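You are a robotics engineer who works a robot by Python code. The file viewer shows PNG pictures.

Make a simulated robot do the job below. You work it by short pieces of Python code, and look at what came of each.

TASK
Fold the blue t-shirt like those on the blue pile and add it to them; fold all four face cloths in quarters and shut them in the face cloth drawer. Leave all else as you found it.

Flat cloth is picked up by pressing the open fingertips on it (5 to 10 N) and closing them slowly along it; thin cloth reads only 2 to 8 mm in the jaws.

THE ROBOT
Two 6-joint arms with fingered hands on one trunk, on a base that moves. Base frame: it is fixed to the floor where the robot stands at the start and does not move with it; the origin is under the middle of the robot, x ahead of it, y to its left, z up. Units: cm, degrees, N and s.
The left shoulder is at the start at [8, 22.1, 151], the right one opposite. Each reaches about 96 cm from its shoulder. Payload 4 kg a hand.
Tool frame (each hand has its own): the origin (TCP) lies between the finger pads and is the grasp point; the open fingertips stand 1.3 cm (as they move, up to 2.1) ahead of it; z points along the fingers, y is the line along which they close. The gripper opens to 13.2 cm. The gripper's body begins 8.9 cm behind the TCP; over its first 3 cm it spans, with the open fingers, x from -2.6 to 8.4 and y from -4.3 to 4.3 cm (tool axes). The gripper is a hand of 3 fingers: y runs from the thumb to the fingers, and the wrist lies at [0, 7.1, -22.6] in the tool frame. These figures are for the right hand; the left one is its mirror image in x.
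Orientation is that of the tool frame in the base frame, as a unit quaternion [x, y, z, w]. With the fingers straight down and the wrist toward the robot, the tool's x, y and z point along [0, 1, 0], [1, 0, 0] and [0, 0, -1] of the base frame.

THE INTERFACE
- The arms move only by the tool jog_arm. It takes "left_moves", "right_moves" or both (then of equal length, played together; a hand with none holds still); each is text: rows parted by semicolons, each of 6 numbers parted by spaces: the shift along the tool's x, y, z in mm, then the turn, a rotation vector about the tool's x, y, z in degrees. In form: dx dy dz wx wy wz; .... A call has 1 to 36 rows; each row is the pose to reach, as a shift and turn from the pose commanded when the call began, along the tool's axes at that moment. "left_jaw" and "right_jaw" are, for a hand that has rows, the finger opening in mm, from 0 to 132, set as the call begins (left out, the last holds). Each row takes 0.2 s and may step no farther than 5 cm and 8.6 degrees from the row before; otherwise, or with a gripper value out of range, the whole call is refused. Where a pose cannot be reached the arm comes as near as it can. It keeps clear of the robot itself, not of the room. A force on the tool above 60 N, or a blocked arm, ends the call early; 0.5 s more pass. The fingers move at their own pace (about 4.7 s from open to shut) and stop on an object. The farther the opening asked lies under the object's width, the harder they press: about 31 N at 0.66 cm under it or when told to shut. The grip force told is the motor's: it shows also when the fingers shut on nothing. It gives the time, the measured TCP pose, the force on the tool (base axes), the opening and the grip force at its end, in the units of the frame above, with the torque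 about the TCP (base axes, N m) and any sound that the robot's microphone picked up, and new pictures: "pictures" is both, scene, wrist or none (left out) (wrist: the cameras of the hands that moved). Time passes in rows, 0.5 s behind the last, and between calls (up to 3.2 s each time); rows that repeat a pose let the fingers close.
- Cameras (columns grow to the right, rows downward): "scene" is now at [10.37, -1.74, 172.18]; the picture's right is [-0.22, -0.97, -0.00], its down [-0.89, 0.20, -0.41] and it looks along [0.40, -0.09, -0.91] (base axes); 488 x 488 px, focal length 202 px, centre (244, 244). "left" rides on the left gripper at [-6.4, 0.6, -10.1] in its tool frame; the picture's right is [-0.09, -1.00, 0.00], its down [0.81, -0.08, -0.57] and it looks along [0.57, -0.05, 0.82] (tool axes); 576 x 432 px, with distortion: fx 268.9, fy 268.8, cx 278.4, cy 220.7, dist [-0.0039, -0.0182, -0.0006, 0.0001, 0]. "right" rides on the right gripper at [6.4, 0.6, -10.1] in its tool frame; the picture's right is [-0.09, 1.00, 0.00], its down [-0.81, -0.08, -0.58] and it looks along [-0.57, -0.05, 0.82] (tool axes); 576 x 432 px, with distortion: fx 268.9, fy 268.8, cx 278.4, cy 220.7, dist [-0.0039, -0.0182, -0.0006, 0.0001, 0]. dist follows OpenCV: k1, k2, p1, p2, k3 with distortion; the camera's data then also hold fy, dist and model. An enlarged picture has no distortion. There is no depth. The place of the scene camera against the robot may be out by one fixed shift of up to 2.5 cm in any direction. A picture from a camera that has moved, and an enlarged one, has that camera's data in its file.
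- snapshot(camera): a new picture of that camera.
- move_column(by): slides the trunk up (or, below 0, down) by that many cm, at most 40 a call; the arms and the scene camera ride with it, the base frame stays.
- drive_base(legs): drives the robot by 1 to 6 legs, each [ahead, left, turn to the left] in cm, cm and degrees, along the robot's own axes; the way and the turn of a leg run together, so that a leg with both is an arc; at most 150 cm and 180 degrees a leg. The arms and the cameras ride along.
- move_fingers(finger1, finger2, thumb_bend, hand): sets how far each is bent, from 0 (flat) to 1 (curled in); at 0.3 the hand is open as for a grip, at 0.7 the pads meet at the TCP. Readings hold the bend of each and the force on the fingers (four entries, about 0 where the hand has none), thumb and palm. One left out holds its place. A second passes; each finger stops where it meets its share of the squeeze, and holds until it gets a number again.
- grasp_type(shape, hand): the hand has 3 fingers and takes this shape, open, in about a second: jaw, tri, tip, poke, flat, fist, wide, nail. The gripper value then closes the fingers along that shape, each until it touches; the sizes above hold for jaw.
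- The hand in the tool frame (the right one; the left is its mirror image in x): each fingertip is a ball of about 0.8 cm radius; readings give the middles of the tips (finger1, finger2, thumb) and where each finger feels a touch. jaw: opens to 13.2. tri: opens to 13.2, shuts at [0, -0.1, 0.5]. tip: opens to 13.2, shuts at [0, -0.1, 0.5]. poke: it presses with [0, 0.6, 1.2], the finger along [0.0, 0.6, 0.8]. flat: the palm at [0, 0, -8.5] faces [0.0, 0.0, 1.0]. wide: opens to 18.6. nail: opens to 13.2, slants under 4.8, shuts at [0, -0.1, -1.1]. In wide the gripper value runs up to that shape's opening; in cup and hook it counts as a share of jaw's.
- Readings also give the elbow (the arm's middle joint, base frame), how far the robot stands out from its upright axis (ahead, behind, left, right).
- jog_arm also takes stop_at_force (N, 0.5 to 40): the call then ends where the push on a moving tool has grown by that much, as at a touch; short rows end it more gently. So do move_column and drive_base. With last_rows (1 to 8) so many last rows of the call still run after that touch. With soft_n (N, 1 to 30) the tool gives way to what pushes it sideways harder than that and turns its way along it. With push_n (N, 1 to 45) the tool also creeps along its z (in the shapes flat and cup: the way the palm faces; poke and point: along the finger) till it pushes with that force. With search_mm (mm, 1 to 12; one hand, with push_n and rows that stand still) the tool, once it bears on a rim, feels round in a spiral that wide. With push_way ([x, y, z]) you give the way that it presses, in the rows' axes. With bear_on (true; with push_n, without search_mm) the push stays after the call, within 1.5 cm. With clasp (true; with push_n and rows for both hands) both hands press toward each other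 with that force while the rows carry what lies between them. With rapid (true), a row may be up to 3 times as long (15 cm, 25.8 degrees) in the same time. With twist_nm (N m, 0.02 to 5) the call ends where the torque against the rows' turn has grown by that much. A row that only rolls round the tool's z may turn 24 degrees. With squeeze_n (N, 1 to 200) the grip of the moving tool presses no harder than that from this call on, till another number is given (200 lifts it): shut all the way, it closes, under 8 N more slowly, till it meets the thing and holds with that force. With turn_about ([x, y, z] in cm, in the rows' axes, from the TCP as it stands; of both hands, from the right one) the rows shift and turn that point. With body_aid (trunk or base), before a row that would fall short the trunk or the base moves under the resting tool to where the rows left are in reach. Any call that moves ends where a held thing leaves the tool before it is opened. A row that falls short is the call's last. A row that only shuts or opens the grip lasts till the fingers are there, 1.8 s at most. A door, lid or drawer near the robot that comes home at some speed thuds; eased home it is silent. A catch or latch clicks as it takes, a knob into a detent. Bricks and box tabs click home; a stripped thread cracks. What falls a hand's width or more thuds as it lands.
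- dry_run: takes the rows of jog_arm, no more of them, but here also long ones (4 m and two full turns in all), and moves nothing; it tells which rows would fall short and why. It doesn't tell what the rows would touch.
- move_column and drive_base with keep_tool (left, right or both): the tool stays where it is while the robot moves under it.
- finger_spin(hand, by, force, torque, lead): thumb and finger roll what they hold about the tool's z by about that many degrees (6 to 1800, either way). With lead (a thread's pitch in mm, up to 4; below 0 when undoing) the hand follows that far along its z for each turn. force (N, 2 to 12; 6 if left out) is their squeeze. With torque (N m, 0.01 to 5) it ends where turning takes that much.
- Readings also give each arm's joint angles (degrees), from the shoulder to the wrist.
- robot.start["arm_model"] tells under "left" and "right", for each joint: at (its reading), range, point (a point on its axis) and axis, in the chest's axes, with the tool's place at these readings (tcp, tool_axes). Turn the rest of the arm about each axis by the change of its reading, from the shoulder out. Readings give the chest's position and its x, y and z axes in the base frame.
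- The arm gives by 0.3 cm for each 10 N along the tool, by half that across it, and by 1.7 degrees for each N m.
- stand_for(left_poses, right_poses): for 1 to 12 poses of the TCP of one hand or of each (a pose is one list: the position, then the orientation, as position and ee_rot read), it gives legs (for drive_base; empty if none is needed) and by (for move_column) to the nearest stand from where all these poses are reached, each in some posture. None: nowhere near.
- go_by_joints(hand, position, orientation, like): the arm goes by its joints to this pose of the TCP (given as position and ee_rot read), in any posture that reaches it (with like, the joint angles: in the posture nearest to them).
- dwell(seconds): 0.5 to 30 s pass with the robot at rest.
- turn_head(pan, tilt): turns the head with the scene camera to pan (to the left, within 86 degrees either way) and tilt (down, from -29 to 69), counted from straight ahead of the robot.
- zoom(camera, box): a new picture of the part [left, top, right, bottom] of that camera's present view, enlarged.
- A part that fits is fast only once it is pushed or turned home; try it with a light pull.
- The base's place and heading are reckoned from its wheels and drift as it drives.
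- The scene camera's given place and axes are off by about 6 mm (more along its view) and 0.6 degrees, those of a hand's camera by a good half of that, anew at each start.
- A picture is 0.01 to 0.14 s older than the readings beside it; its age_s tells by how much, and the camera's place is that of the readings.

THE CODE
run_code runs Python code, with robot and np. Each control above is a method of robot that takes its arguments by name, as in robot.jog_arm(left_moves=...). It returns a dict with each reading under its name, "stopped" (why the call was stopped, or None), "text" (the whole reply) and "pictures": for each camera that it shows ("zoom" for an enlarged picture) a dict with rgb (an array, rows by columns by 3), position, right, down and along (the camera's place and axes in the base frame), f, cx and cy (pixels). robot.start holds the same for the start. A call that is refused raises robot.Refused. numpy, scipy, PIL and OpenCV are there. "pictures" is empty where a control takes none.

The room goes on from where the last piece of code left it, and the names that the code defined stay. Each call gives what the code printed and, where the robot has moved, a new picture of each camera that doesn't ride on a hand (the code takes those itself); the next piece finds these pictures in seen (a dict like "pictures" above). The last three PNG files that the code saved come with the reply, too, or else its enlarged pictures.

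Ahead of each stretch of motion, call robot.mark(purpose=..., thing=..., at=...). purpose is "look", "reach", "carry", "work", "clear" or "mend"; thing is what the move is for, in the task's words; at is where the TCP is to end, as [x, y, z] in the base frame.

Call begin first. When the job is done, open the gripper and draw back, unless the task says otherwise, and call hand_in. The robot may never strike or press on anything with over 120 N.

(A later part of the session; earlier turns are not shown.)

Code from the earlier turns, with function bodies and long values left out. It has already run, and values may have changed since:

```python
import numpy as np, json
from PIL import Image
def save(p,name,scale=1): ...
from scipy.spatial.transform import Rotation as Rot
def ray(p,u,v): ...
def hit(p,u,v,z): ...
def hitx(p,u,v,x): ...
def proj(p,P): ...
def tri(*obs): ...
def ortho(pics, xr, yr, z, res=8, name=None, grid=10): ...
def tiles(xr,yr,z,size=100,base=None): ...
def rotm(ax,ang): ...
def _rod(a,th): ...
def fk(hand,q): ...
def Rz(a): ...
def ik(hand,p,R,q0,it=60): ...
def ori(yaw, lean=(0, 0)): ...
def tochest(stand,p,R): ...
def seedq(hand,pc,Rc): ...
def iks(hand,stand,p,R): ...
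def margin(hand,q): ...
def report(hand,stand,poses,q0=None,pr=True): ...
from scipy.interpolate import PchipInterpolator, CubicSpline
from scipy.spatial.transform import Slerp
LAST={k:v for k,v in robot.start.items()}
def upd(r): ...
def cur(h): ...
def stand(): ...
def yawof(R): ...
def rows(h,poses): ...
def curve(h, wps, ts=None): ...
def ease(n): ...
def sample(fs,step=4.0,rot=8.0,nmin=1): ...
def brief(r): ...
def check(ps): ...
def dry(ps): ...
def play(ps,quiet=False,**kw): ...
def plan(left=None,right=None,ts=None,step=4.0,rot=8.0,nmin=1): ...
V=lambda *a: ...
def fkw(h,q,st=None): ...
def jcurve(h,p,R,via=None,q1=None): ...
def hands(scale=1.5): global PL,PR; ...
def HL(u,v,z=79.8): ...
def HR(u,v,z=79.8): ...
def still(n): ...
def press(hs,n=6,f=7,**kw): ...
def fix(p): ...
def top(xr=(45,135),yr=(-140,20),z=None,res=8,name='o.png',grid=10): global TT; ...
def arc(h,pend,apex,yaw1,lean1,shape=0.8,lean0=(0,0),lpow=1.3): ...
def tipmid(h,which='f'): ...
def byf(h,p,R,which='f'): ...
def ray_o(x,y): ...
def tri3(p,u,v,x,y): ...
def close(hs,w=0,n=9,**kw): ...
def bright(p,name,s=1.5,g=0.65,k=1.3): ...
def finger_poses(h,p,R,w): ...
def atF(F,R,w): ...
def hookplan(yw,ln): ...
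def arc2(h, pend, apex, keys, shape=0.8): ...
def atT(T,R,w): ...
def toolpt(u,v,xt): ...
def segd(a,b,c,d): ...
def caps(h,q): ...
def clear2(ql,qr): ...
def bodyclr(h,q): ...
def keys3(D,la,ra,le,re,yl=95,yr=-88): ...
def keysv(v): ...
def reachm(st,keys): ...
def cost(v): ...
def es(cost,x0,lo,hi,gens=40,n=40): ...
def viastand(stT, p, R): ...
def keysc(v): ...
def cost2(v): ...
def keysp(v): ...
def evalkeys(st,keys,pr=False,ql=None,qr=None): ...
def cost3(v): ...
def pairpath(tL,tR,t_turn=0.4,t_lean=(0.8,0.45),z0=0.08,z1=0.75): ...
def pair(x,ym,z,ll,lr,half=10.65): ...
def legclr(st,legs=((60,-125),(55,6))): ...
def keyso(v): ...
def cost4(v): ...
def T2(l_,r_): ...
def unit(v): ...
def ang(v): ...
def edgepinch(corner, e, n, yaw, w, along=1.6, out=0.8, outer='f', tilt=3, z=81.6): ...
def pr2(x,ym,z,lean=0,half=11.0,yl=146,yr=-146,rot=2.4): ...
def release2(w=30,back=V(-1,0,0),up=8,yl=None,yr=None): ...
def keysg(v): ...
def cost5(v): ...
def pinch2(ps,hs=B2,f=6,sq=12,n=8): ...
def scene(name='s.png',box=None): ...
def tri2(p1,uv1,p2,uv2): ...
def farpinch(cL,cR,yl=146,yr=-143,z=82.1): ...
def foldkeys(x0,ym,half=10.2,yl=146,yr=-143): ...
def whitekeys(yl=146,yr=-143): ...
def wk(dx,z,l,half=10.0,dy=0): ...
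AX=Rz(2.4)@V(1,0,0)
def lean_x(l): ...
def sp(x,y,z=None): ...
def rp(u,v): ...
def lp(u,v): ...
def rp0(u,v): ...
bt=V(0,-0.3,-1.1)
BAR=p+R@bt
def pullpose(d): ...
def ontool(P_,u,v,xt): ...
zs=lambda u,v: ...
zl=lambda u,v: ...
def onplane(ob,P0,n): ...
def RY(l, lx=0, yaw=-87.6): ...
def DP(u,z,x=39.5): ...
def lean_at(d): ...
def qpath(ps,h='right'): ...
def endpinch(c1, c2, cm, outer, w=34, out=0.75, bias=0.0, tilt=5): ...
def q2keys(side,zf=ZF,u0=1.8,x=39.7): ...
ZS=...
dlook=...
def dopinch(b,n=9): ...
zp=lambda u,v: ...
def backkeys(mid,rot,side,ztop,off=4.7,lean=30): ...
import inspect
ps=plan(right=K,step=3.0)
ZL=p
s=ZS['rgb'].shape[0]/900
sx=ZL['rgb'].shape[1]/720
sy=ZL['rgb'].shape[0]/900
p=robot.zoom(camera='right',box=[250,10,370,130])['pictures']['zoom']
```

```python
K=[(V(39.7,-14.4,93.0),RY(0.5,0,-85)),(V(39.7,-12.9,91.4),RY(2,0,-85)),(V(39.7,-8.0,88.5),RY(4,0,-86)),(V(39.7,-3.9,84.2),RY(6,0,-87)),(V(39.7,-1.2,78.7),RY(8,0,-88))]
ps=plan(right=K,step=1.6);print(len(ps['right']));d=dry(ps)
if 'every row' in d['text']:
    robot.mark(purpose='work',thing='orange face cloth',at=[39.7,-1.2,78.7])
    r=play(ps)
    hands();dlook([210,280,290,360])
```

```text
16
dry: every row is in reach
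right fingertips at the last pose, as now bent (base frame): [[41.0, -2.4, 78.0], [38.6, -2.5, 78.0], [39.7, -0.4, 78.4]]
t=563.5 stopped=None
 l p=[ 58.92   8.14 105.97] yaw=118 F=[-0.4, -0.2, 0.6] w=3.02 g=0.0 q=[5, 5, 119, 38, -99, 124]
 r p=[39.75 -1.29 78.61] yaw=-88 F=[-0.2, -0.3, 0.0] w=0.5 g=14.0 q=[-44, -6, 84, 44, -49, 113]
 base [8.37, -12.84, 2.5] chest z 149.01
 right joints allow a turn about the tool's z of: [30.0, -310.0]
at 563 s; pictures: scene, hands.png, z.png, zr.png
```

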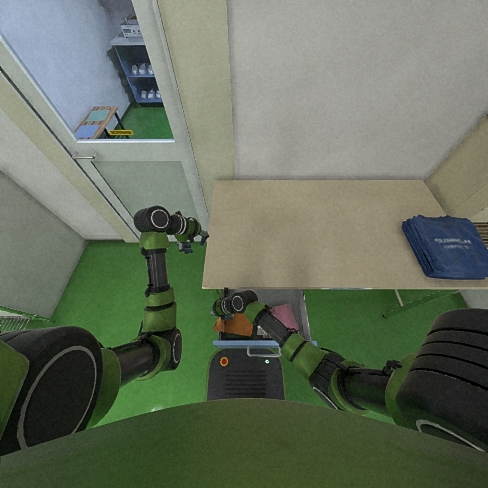

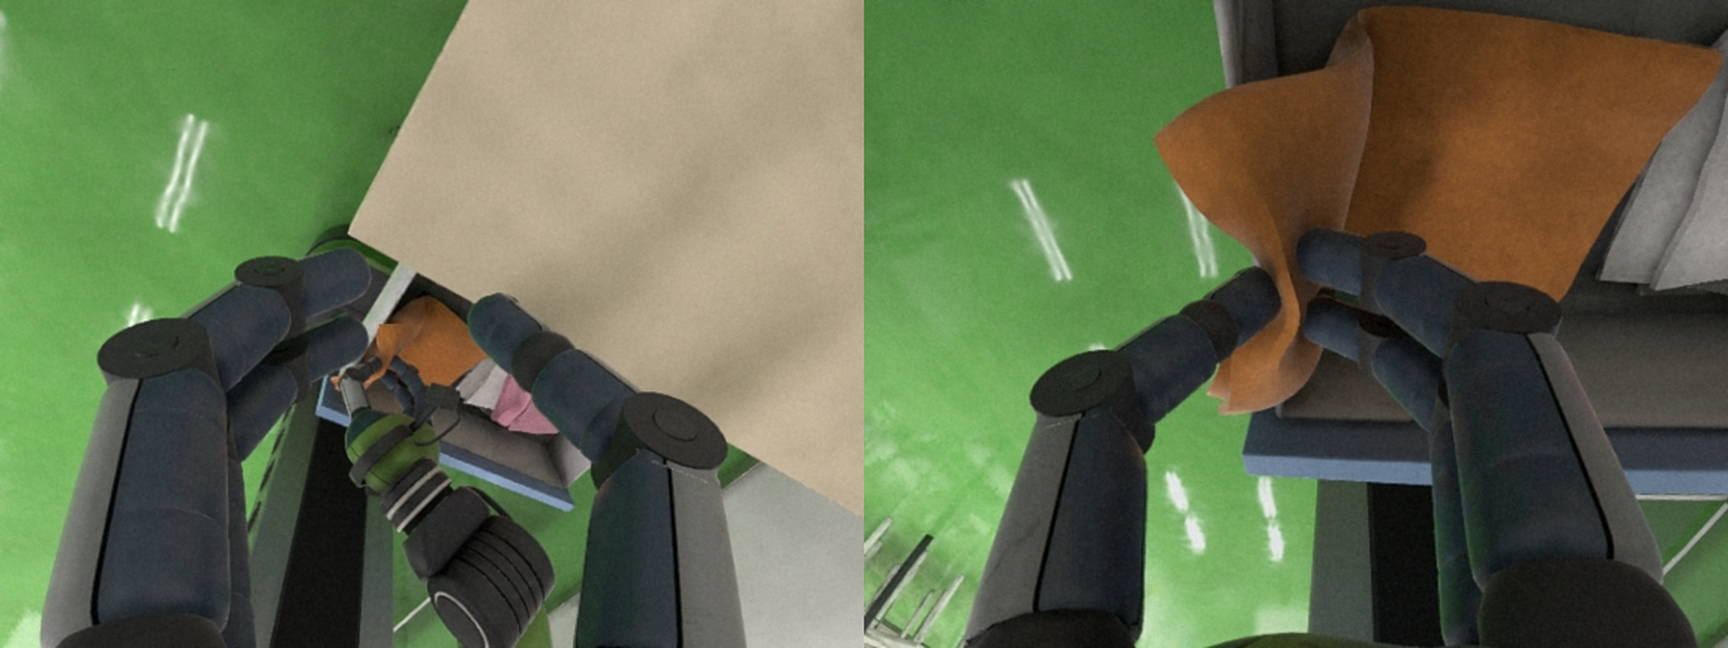

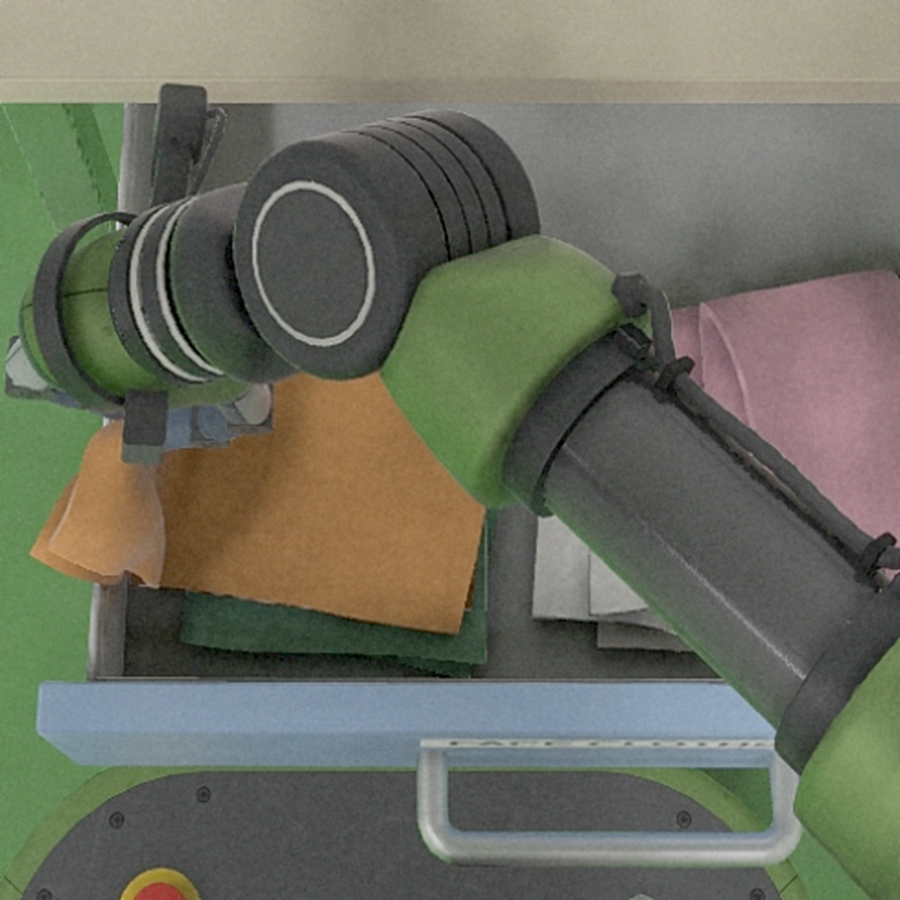

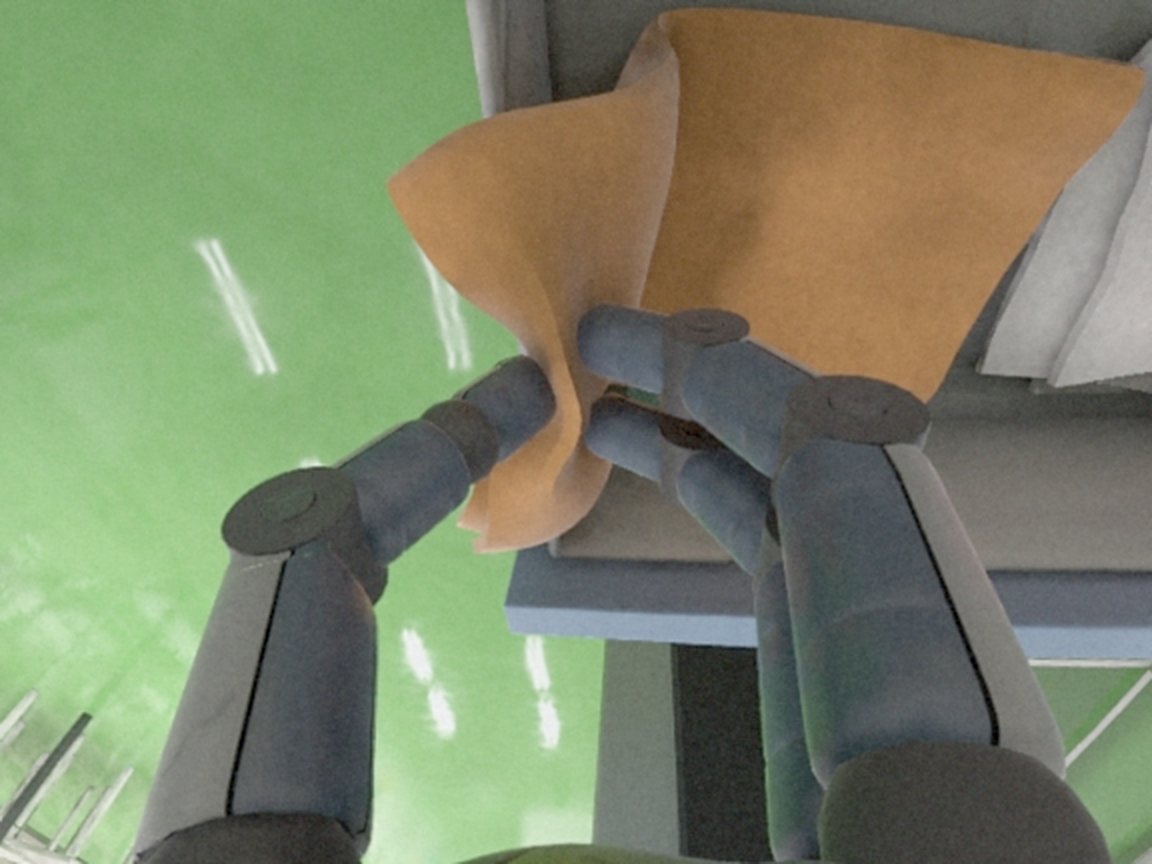

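```python
s=ZS['rgb'].shape[0]/900
def Zs(u,v,z): return np.round(hit(ZS,u*s,v*s,z),1)
for z in (67,68,69):
    print(z,'near corner S',Zs(458,633,z),'edge S',Zs(486,507,z),'near side',Zs(300,607,z),Zs(185,588,z))
    print(z,'far corner R',np.round(HR(1722,55,z),1),'edge',np.round(HR(1650,155,z),1),np.round(HR(1563,300,z),1),'far side',np.round(HR(1550,19,z),1),np.round(HR(1400,7,z),1))
p=robot.zoom(camera='left',box=[200,170,360,290])['pictures']['zoom'];ZL=p;Image.fromarray(np.clip((ZL['rgb']/255.)**0.6*255,0,255).astype(np.uint8)).resize((1152,870),Image.LANCZOS).save('zl.png');print(ZL['rgb'].shape)
```

```text
67 near corner S [ 32.9 -15.2  67. ] edge S [ 38.  -16.3  67. ] near side [33.6 -8.5 67. ] [34.2 -3.5 67. ]
67 far corner R [ 45.5 -18.7  67. ] edge [ 41.3 -17.1  67. ] [ 33.4 -15.7  67. ] far side [ 46.6 -11.2  67. ] [47.3 -5.2 67. ]
68 near corner S [ 32.8 -15.2  68. ] edge S [ 37.8 -16.2  68. ] near side [33.5 -8.5 68. ] [34.  -3.6 68. ]
68 far corner R [ 45.5 -18.   68. ] edge [ 41.5 -16.5  68. ] [ 34.  -15.1  68. ] far side [ 46.6 -10.8  68. ] [47.3 -5.1 68. ]
69 near corner S [ 32.7 -15.1  69. ] edge S [ 37.6 -16.2  69. ] near side [33.4 -8.5 69. ] [33.9 -3.7 69. ]
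69 far corner R [ 45.6 -17.2  69. ] edge [ 41.8 -15.8  69. ] [ 34.6 -14.5  69. ] far side [ 46.6 -10.4  69. ] [47.2 -5.  69. ]
(435, 576, 3)
at 563 s; pictures: zl.png
```

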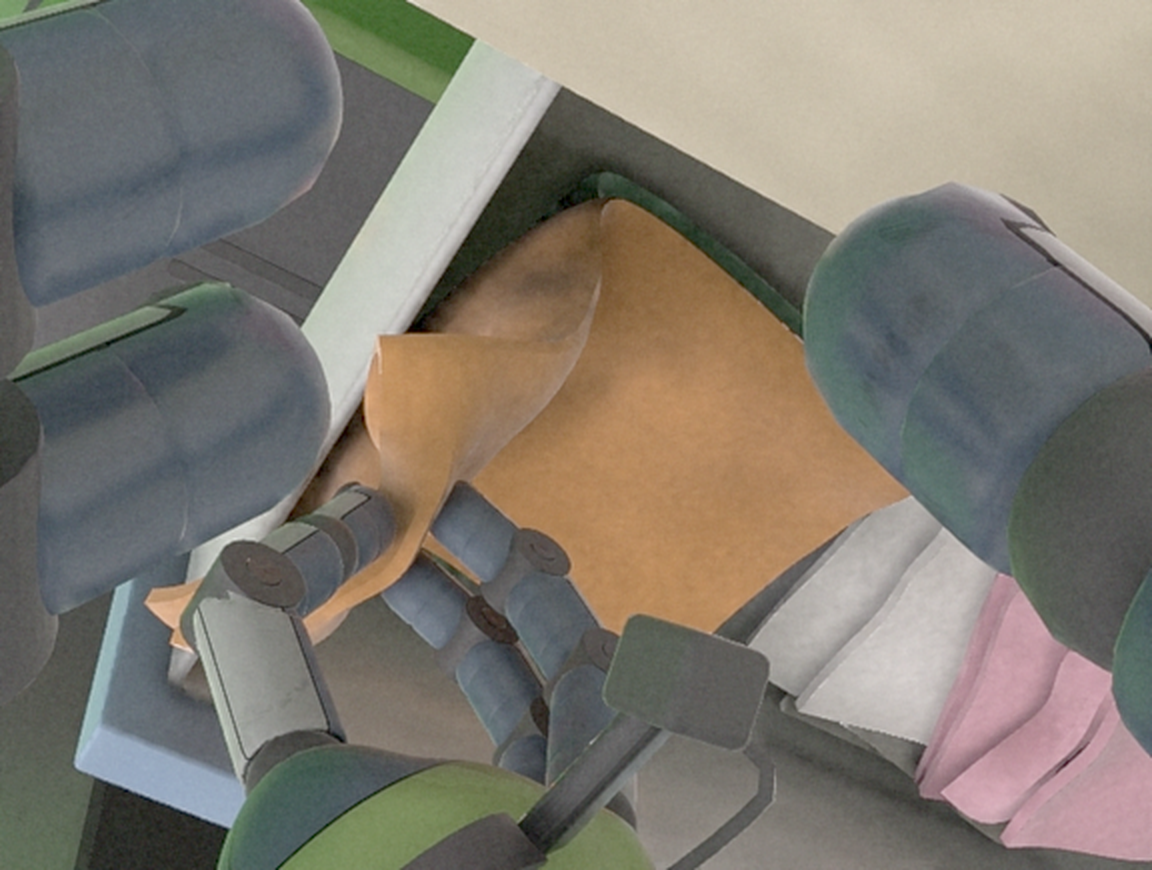

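```python
K=backkeys((39.5,-16.7),-9,+1,68.2,off=3.8)
for p,R in K: print(np.round(p,1))
ps=plan(right=K,step=1.8,rot=5);print(len(ps['right']));d=dry(ps)
if 'every row' in d['text']:
    robot.mark(purpose='work',thing='orange face cloth',at=[float(v) for v in K[-1][0]])
    r=play(ps,stop_at_force=8)
    hands();dlook([210,280,290,360])
    p=robot.zoom(camera='left',box=[200,170,360,290])['pictures']['zoom'];ZL=p;Image.fromarray(np.clip((ZL['rgb']/255.)**0.6*255,0,255).astype(np.uint8)).resize((1152,870),Image.LANCZOS).save('zl.png')
```

```text
[41.4 -4.6 79.4]
[40.7 -9.4 76.1]
[ 40.1 -12.9  71.2]
12
dry: every row is in reach
right fingertips at the last pose, as now bent (base frame): [[41.2, -13.9, 70.2], [38.8, -13.5, 70.1], [40.2, -12.0, 71.3]]
t=570.5 stopped=None
 l p=[ 58.93   8.06 105.99] yaw=118 F=[-0.4, -0.4, 0.3] w=3.02 g=0.0 q=[5, 5, 119, 38, -99, 124]
 r p=[ 40.13 -12.93  71.21] yaw=-97 F=[1.2, 0.3, 0.4] w=0.47 g=14.1 q=[-10, -12, 63, 86, -62, 55]
 base [8.37, -12.84, 2.5] chest z 149.01
 right joints allow a turn about the tool's z of: [60.0, -280.0]
at 570 s; pictures: scene, z.png, zr.png, zl.png
```

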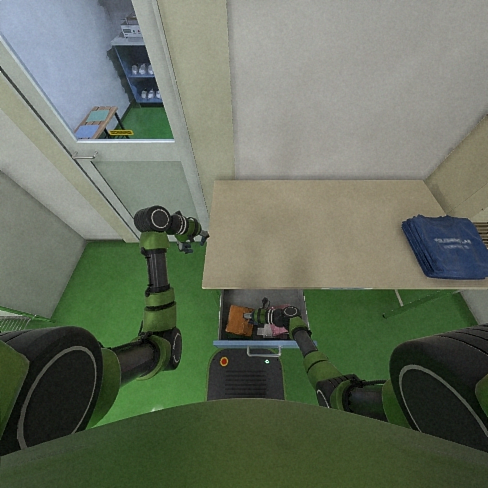

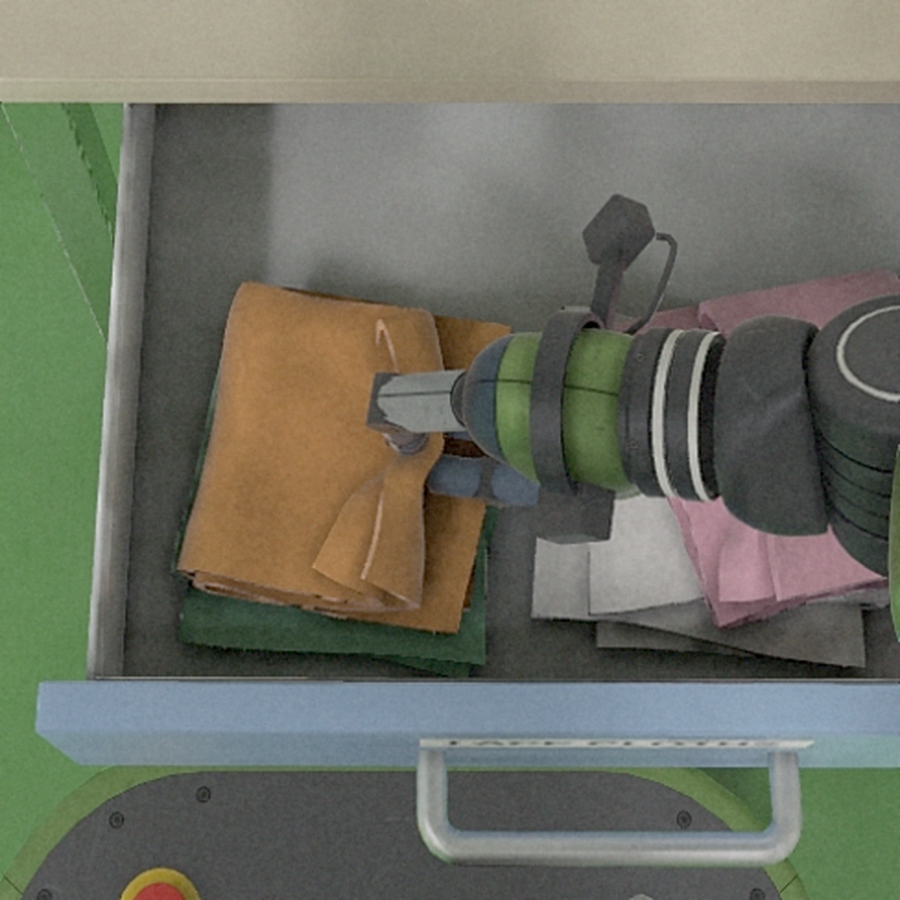

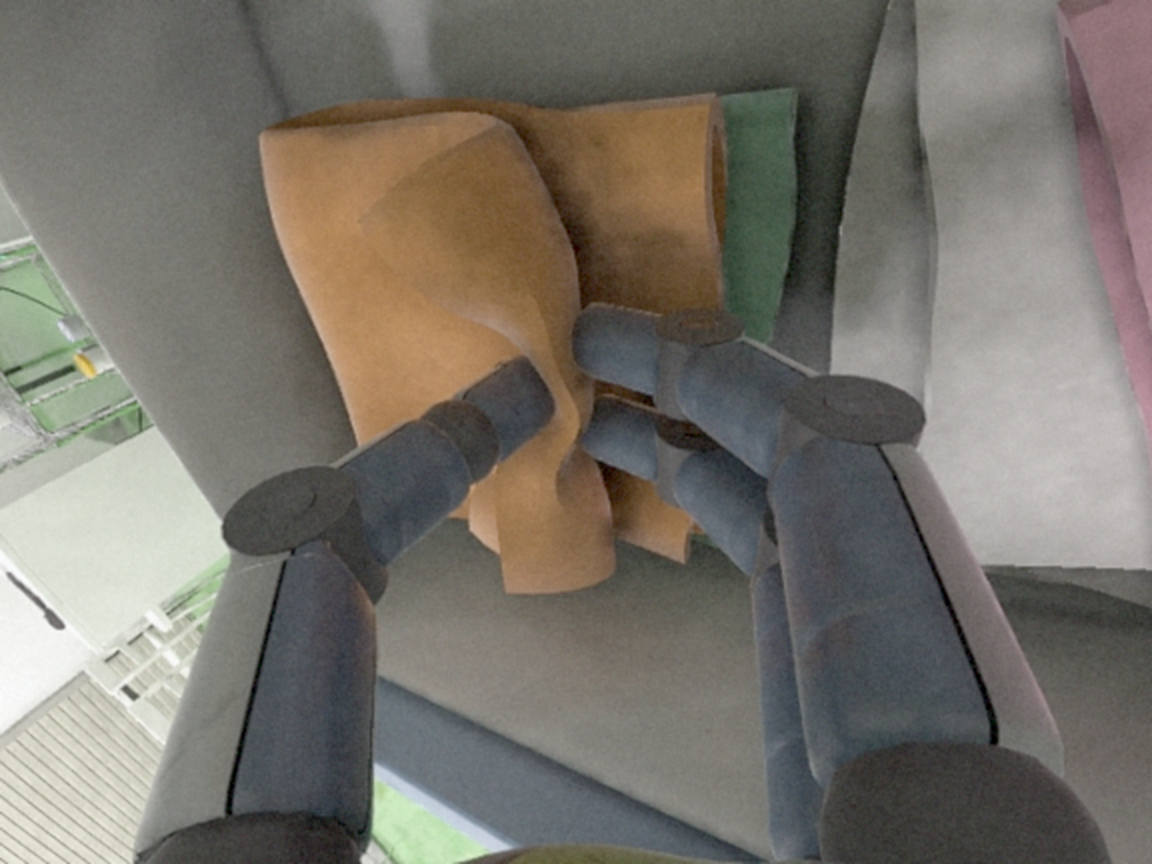

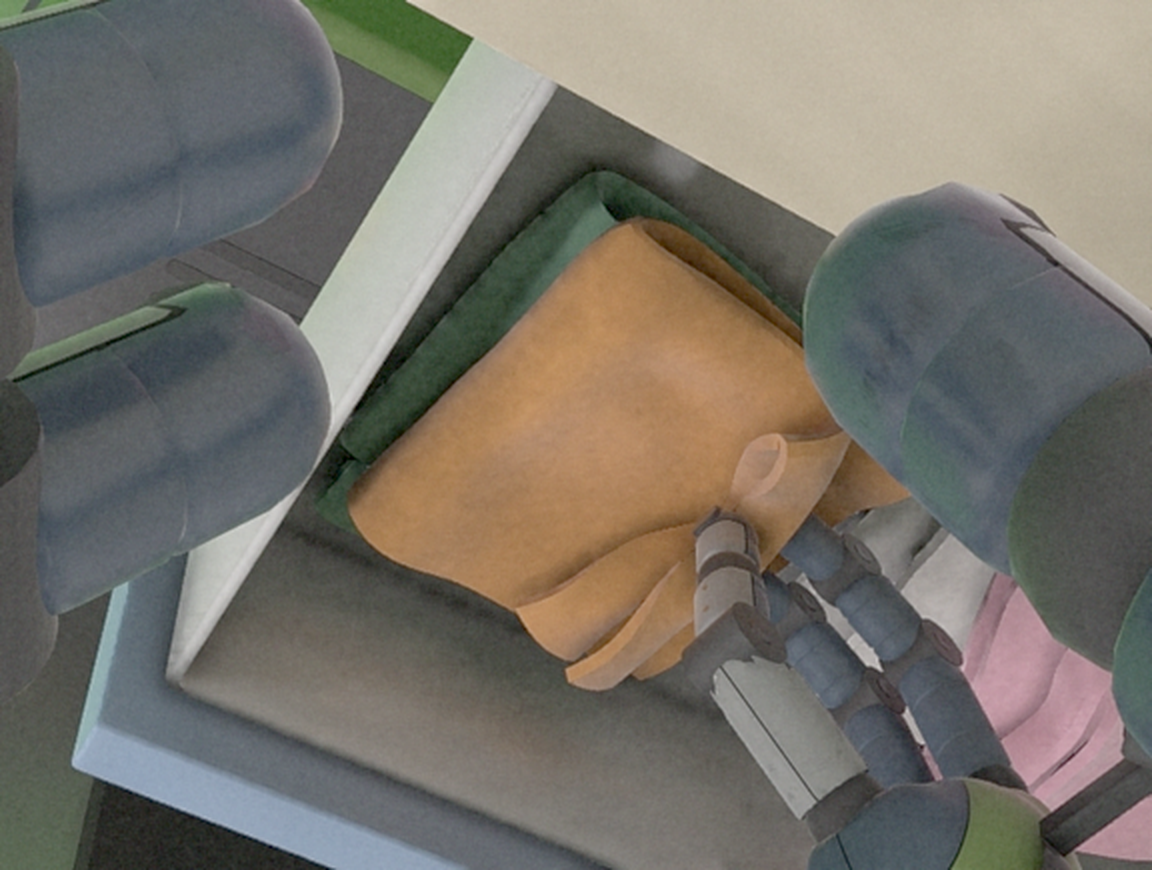

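```python
p0,R0=cur('right')
K=[(p0+V(0,-.3,.5),R0),(p0+V(-.1,-1.0,1.5),R0),(p0+V(-.3,-2.6,3.2),R0),(p0+V(-.6,-4.5,8.5),RY(18,0,-92)),(V(38.5,-21,86),RY(8,2,-85))]
ps=plan(right=K,step=1.6,rot=5);print(len(ps['right']));d=dry(ps)
for p,R in ps['right']: print(np.round(p-p0,1),end=' ')
```

```text
14
dry: every row is in reach
right fingertips at the last pose, as now bent (base frame): [[39.7, -21.9, 85.5], [37.4, -22.1, 85.2], [38.4, -20.1, 85.7]]
[-0.  -0.3  0.5] [-0.1 -1.   1.5] [-0.2 -2.1  2.5] [-0.3 -2.8  3.6] [-0.4 -3.3  4.7] [-0.4 -3.6  5.9] [-0.5 -4.   7. ] [-0.6 -4.4  8.2] [-0.7 -4.9  9.4] [-0.9 -5.5 10.6] [-1.1 -6.3 11.9] [-1.3 -7.  13.2] [-1.5 -7.7 14.3] [-1.6 -8.1 14.8]
at 570 s; pictures: scene
```

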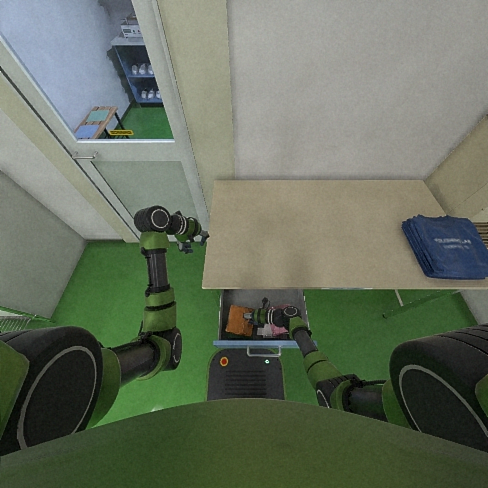

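```python
ps2={'right':[(p0+V(0,-0.02,0.04),R0),(p0+V(0,-0.06,0.12),R0),(p0+V(0,-0.15,0.27),R0)]+ps['right']}
robot.mark(purpose='clear',thing='orange face cloth',at=[38.5,-21,86])
r=play(ps2,right_jaw=30)
hands();dlook([210,280,310,380])
p=robot.zoom(camera='left',box=[200,170,360,290])['pictures']['zoom'];ZL=p;Image.fromarray(np.clip((ZL['rgb']/255.)**0.6*255,0,255).astype(np.uint8)).resize((1152,870),Image.LANCZOS).save('zl.png')
```

```text
t=575.0 stopped=None
 l p=[ 58.93   8.06 105.99] yaw=118 F=[-0.4, -0.3, 0.7] w=3.02 g=0.0 q=[5, 5, 119, 38, -99, 124]
 r p=[ 38.45 -21.05  85.98] yaw=-85 F=[0.1, -0.1, 0.1] w=2.98 g=0.1 q=[-7, -26, 112, 48, -82, 88]
 base [8.37, -12.84, 2.5] chest z 149.01
 right joints allow a turn about the tool's z of: [60.0, -60.0]
at 575 s; pictures: scene, z.png, zr.png, zl.png
```

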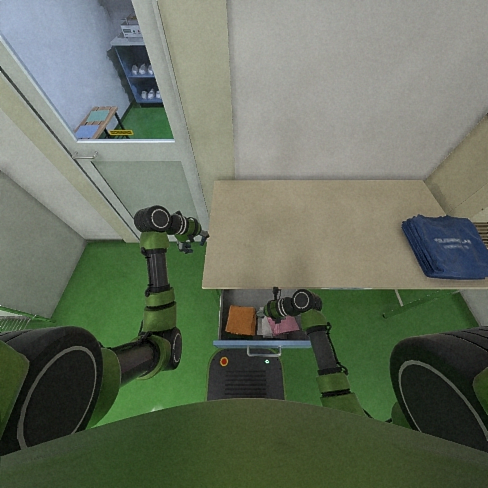

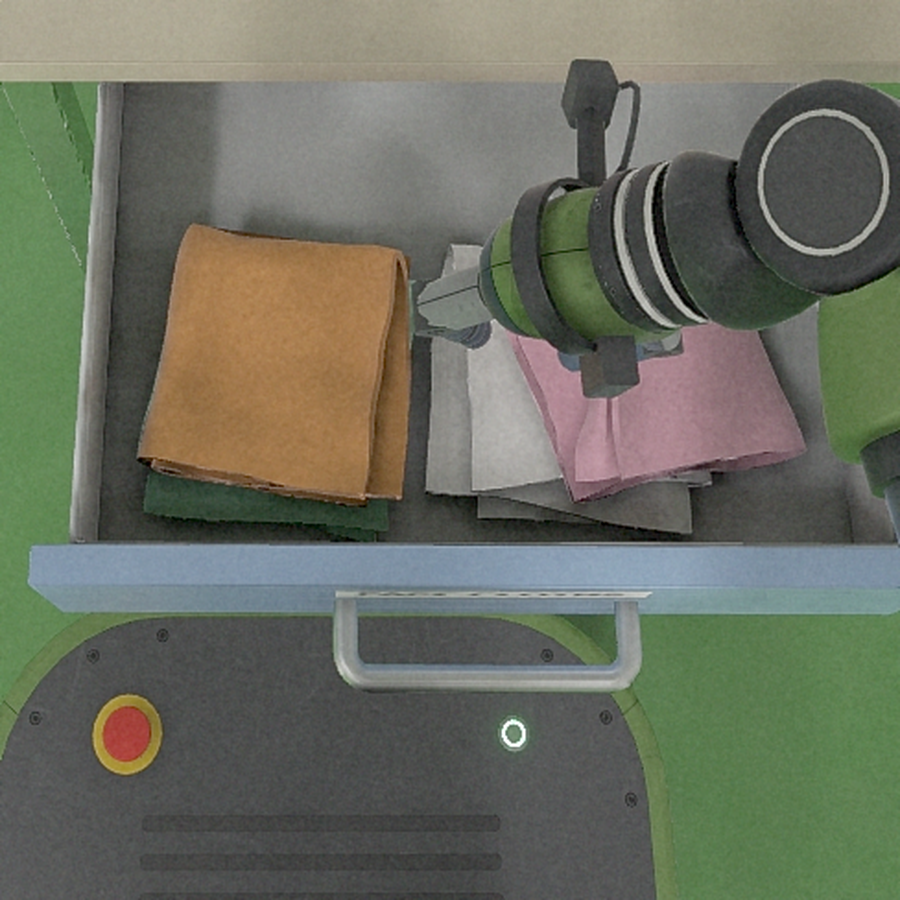

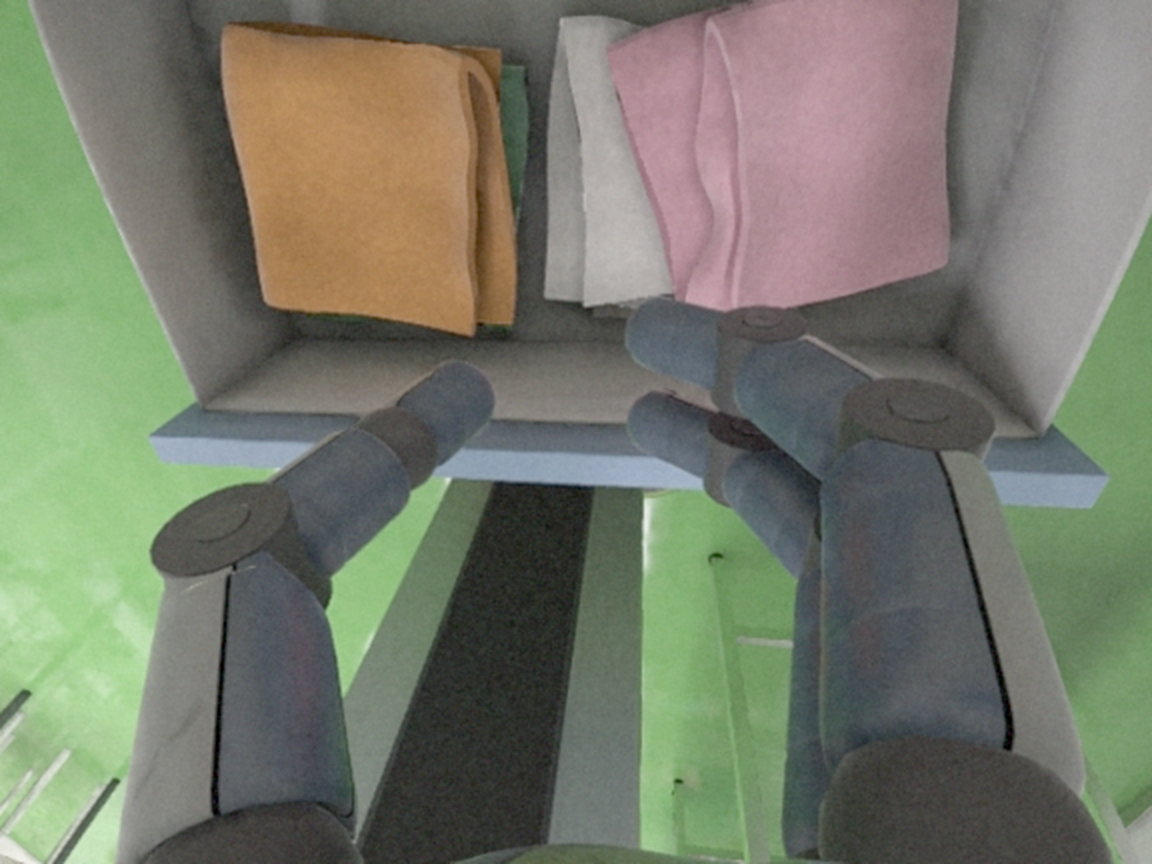

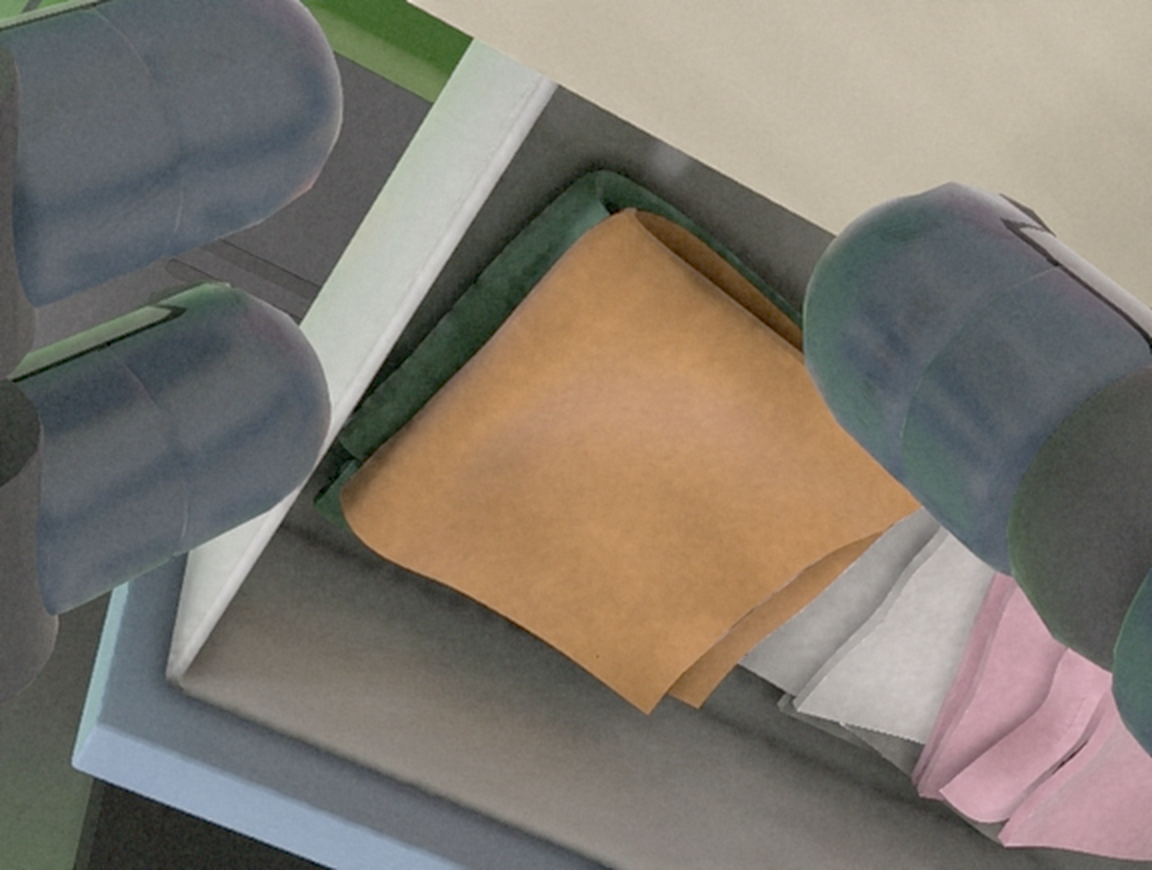

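```python
s=ZS['rgb'].shape[0]/900
def S_(u,v): return (ZS,u*s,v*s)
def R_(u,v): return (PR,u/2,v/2)
def L_(u,v): return (ZL,u/2,v/2)
print('outer near',tri(S_(367,503),R_(474,335),L_(650,714)))
print('inner near',tri(S_(402,498),R_(514,324),L_(697,709)))
print('fold far',tri(S_(193,226),R_(226,27),L_(634,210)))
print('fold near',tri(S_(139,458),R_(266,303),L_(345,500)))
print('far end',tri(S_(394,250),R_(462,55)))
print('panel left top front',tri(S_(28,580),R_(150,441)))
print('bar',[np.round(hit(ZS,u*s,v*s,70),1) for u,v in [(365,677),(490,677),(615,677)]], BAR-AX*26)
print('wall',tri(S_(85,543),R_(201,405),L_(178,680)))
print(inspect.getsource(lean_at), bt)
print(pullpose(26),pullpose(0))
```

```text
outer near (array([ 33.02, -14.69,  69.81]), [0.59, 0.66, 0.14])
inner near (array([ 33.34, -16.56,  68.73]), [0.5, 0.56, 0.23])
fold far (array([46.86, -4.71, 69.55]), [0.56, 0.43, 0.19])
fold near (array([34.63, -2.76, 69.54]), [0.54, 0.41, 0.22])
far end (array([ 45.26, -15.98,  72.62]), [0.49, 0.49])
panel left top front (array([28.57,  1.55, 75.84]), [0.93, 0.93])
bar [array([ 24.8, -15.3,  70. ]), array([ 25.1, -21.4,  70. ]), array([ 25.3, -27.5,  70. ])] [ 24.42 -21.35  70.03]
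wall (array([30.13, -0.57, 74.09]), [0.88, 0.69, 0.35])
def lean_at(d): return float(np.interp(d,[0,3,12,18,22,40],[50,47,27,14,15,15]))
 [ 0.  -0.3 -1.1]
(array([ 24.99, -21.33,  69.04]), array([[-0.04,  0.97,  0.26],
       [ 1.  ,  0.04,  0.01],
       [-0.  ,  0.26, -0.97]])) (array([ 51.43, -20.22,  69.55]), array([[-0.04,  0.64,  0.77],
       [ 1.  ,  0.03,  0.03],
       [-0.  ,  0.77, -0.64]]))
at 575 s; pictures: none, as the robot has not moved
```

```python
pg,Rg=pullpose(25.8)
for dz in (0,6,12):
    K=[(V(31,-22,87+dz*0.2),ori(-42,(8,3))),(pg+V(-1.5,0,12+dz*0.5),Rg),(pg+V(0,0,dz),Rg)]+[(pullpose(d)[0]+V(0,0,dz),pullpose(d)[1]) for d in (22,18,15,12,9,6,3,0)]
    ps=plan(right=K,step=4,rot=8);print(dz,len(ps['right']));d=dry(ps)
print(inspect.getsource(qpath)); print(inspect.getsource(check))
```

```text
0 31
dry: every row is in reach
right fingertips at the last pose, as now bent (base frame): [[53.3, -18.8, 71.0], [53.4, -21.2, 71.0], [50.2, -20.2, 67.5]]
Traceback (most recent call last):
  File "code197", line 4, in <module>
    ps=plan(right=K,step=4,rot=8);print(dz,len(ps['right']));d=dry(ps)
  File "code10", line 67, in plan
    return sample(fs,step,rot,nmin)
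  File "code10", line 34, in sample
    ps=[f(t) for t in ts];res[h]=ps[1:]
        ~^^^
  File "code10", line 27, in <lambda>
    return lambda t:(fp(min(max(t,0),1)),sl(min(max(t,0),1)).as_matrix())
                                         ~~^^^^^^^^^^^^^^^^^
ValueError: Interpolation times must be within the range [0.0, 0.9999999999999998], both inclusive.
at 575 s; pictures: scene
```

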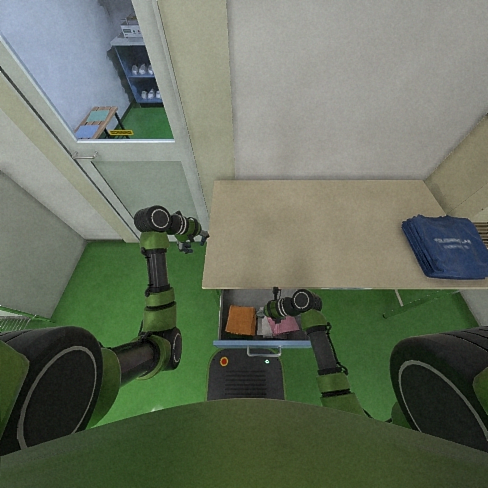

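```python
pg,Rg=pullpose(25.8)
K=[(V(31,-22,87),ori(-42,(8,3))),(pg+V(-1.5,0,12),Rg),(pg,Rg)]+[pullpose(d) for d in (22,18,15,12,9,6,3,0)]
ps=plan(right=K,step=4,rot=8)
try: print(qpath('right',ps['right']))
except Exception as e: print(e)
```

```text
string indices must be integers, not 'list'
at 575 s; pictures: none, as the robot has not moved
```

```python
def curve(h,wps,ts=None):
    p0,R0=cur(h);P=np.array([p0]+[w[0] for w in wps],float);Rs=[R0]+[w[1] for w in wps]
    if ts is None:
        d=[max(np.linalg.norm(P[i+1]-P[i]),np.degrees(Rot.from_matrix(Rs[i].T@Rs[i+1]).magnitude())*0.5,1e-3) for i in range(len(wps))]
        ts=np.r_[0,np.cumsum(d)]/np.sum(d)
    else: ts=np.r_[0,ts]
    ts=np.array(ts,float);ts[-1]=1.0
    fp=PchipInterpolator(ts,P,axis=0);sl=Slerp(ts,Rot.from_matrix(np.array(Rs)))
    return lambda t:(fp(min(max(t,0),1)),sl(min(max(t,0),1)).as_matrix())
qpath(ps)
print(LAST['text'])
```

```text
[ 38.1 -21.1  86.1] yaw -83 [ -7. -26. 112.  48. -83.  87.] e 0.0 b 3.3 [ 38. -31. 108.]
[ 37.3 -21.3  86.4] yaw -78 [ -8. -27. 113.  47. -86.  84.] e 0.0 b 3.4 [ 38. -31. 108.]
[ 36.3 -21.5  86.6] yaw -73 [ -9. -28. 114.  45. -88.  81.] e 0.0 b 3.5 [ 37. -31. 108.]
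[ 35.3 -21.7  86.8] yaw -67 [-10. -29. 116.  44. -91.  77.] e 0.0 b 3.7 [ 37. -30. 109.]
[ 34.4 -21.8  86.9] yaw -62 [-12. -30. 117.  42. -92.  74.] e 0.0 b 3.9 [ 36. -30. 109.]
[ 33.4 -21.9  87. ] yaw -56 [-14. -31. 118.  40. -94.  71.] e 0.0 b 3.6 [ 35. -29. 109.]
[ 32.5 -22.   87. ] yaw -51 [-16. -31. 118.  39. -95.  68.] e 0.0 b 3.3 [ 34. -29. 110.]
[ 31.5 -22.   87. ] yaw -45 [-19. -32. 119.  37. -96.  65.] e 0.0 b 3.0 [ 34. -28. 110.]
[ 30.6 -22.   87. ] yaw -40 [-23. -33. 120.  35. -96.  63.] e 0.0 b 2.7 [ 33. -28. 110.]
[ 29.5 -21.9  86.8] yaw -34 [-27. -34. 120.  33. -96.  61.] e 0.0 b 2.6 [ 32. -27. 110.]
[ 28.2 -21.8  86.3] yaw -29 [-32. -35. 120.  31. -96.  61.] e 0.0 b 1.2 [ 30. -26. 109.]
[ 27.  -21.7  85.7] yaw -23 [-37. -36. 120.  29. -94.  60.] e 0.0 b -0.2 [ 29. -25. 109.]
[ 25.9 -21.6  84.9] yaw -18 [-43. -36. 118.  28. -93.  60.] e 0.0 b -1.5 [ 28. -24. 108.]
[ 24.9 -21.5  83.9] yaw -12 [-49. -36. 117.  26. -92.  61.] e 0.0 b -2.6 [ 27. -23. 107.]
[ 24.1 -21.4  82.8] yaw -6 [-55. -35. 115.  24. -91.  60.] e 0.0 b -3.6 [ 26. -22. 106.]
[ 23.7 -21.3  81.6] yaw -0 [-59. -34. 113.  23. -91.  59.] e 0.0 b -4.2 [ 25. -22. 105.]
[ 23.7 -21.3  80. ] yaw 3 [-60. -33. 109.  22. -89.  57.] e 0.0 b -4.3 [ 25. -21. 104.]
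[ 23.9 -21.3  76.7] yaw 3 [-59. -31. 102.  22. -85.  55.] e 0.0 b -4.1 [ 25. -21. 100.]
[ 24.2 -21.3  72.8] yaw 3 [-58. -28.  93.  22. -80.  52.] e 0.0 b -3.8 [ 25. -21.  96.]
[ 24.7 -21.3  69.8] yaw 3 [-57. -25.  86.  21. -76.  49.] e 0.0 b -3.3 [ 26. -21.  93.]
[ 25.7 -21.3  69. ] yaw 3 [-54. -24.  83.  21. -76.  46.] e 0.0 b -2.3 [ 27. -21.  93.]
[ 29.  -21.2  69. ] yaw 3 [-45. -21.  82.  18. -79.  39.] e 0.0 b -0.4 [ 30. -21.  93.]
[ 31.8 -21.   69. ] yaw 3 [-39. -18.  79.  16. -83.  34.] e 0.0 b 0.9 [ 33. -21.  93.]
[ 34.6 -20.9  69.1] yaw 3 [-37. -16.  78.  13. -81.  32.] e 0.0 b 1.8 [ 35. -21.  93.]
[ 37.4 -20.8  69.1] yaw 3 [-36. -16.  78.  10. -76.  32.] e 0.0 b 2.1 [ 35. -21.  93.]
[ 40.1 -20.7  69.2] yaw 3 [-35. -15.  77.   7. -71.  33.] e 0.0 b 2.0 [ 35. -21.  92.]
[ 42.7 -20.6  69.3] yaw 3 [-35. -14.  75.   3. -65.  33.] e 0.0 b 1.7 [ 36. -21.  92.]
[ 45.4 -20.5  69.4] yaw 3 [-34. -13.  73.  -0. -59.  34.] e 0.0 b 1.4 [ 36. -21.  91.]
[ 48.  -20.4  69.5] yaw 3 [-34. -11.  69.  -4. -53.  36.] e 0.0 b 1.0 [ 37. -21.  90.]
[ 50.3 -20.3  69.5] yaw 3 [-32.  -9.  66.  -6. -50.  36.] e 0.0 b 0.5 [ 38. -21.  90.]
[ 51.4 -20.2  69.5] yaw 3 [-31.  -8.  65.  -7. -48.  35.] e 0.0 b 0.3 [ 39. -21.  89.]
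time_s: 575.0
left_position: [58.93, 8.06, 105.99]
left_ee_rot: [-0.242, 0.969, -0.014, 0.049]
left_force: [-0.4, -0.3, 0.7]
left_ft_torque: [0.06, -0.05, 0.02]
left_gripper_width: 3.02
left_grip_force: 0.0
left_shape: jaw
left_bend: [0.61, 0.61, 0.61]
left_finger forces: [0.1, 0.0, 0.0, 0.0, 0.1, 0.0]
left_fingertips: [[-1.18, 2.29, 0.51], [1.16, 2.3, 0.45], [0.04, -2.38, 0.42]]
left_joint angles: [5.1, 5.2, 0.0, 119.1, 38.5, -99.2, 123.8]
left_elbow: [23.01, 10.4, 112.0]
right_position: [38.45, -21.05, 85.98]
right_ee_rot: [0.997, 0.041, 0.017, -0.071]
right_force: [0.1, -0.1, 0.1]
right_ft_torque: [0.04, 0.04, -0.03]
right_gripper_width: 2.98
right_grip_force: 0.1
right_shape: jaw
right_bend: [0.61, 0.61, 0.61]
right_finger forces: [0.0, 0.0, 0.1, 0.1, 0.0, 0.0]
right_fingertips: [[1.19, 2.35, 0.53], [-1.21, 2.28, 0.53], [0.03, -2.38, 0.4]]
right_joint angles: [-7.1, -26.0, 0.0, 111.8, 48.2, -82.0, 88.4]
right_elbow: [4.9, -36.8, 113.7]
right joints allow a turn about the tool's z of: [60.0, -60.0]
trunk travel left (down, up): [-74.3, 9.7]
robot x, y, heading: [8.37, -12.84, 2.5]
stands out: [58.0, 29.0, 31.0, 30.0]
chest position: [9.02, -12.93, 149.01]
chest axes: [[0.9991, 0.0416, -0.0013], [-0.0416, 0.9991, -0.0001], [0.0013, 0.0001, 1.0]]
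head pan, tilt: [0.1, 57.9]
at 575 s; pictures: none, as the robot has not moved
```

```python
def pushpose(d):
    l=float(np.interp(d,[0,3,12,18,26,40],[50,47,29,23,21,21]));R=ori(2.5,lean_x(l));return (BAR-AX*d-R@bt,R)
pg,Rg=pushpose(25.8)
K=[(V(31.5,-22,86),ori(-42,(10,3))),(pg+V(-1.6,0,9.5),Rg)]
ps=plan(right=K+[(pg,Rg)]+[pushpose(d) for d in (22,18,15,12,9,6,3,0)],step=4,rot=8);d=dry(ps)
ps=plan(right=K,step=3,rot=7);print(len(ps['right']));d2=dry(ps)
if 'every row' in d['text'] and 'every row' in d2['text']:
    robot.mark(purpose='reach',thing='face cloth drawer handle',at=[float(v) for v in pg])
    r=play(ps,right_jaw=24)
    hands();dlook([210,280,310,380])
```

```text
dry: every row is in reach
right fingertips at the last pose, as now bent (base frame): [[53.3, -18.8, 71.0], [53.4, -21.2, 71.0], [50.2, -20.2, 67.5]]
15
dry: every row is in reach
right fingertips at the last pose, as now bent (base frame): [[26.0, -20.1, 78.9], [26.1, -22.5, 78.9], [21.6, -21.5, 77.3]]
t=578.5 stopped=None
 l p=[ 58.93   8.03 106.  ] yaw=118 F=[-0.5, -0.5, 0.8] w=3.02 g=0.1 q=[5, 5, 119, 38, -99, 124]
 r p=[ 23.71 -21.43  78.58] yaw=3 F=[1.2, -0.1, -0.2] w=2.42 g=0.1 q=[-70, -34, 107, 18, -80, 65]
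 base [8.37, -12.84, 2.5] chest z 149.01
 right joints allow a turn about the tool's z of: [60.0, -90.0]
at 579 s; pictures: scene, hands.png, z.png, zr.png
```

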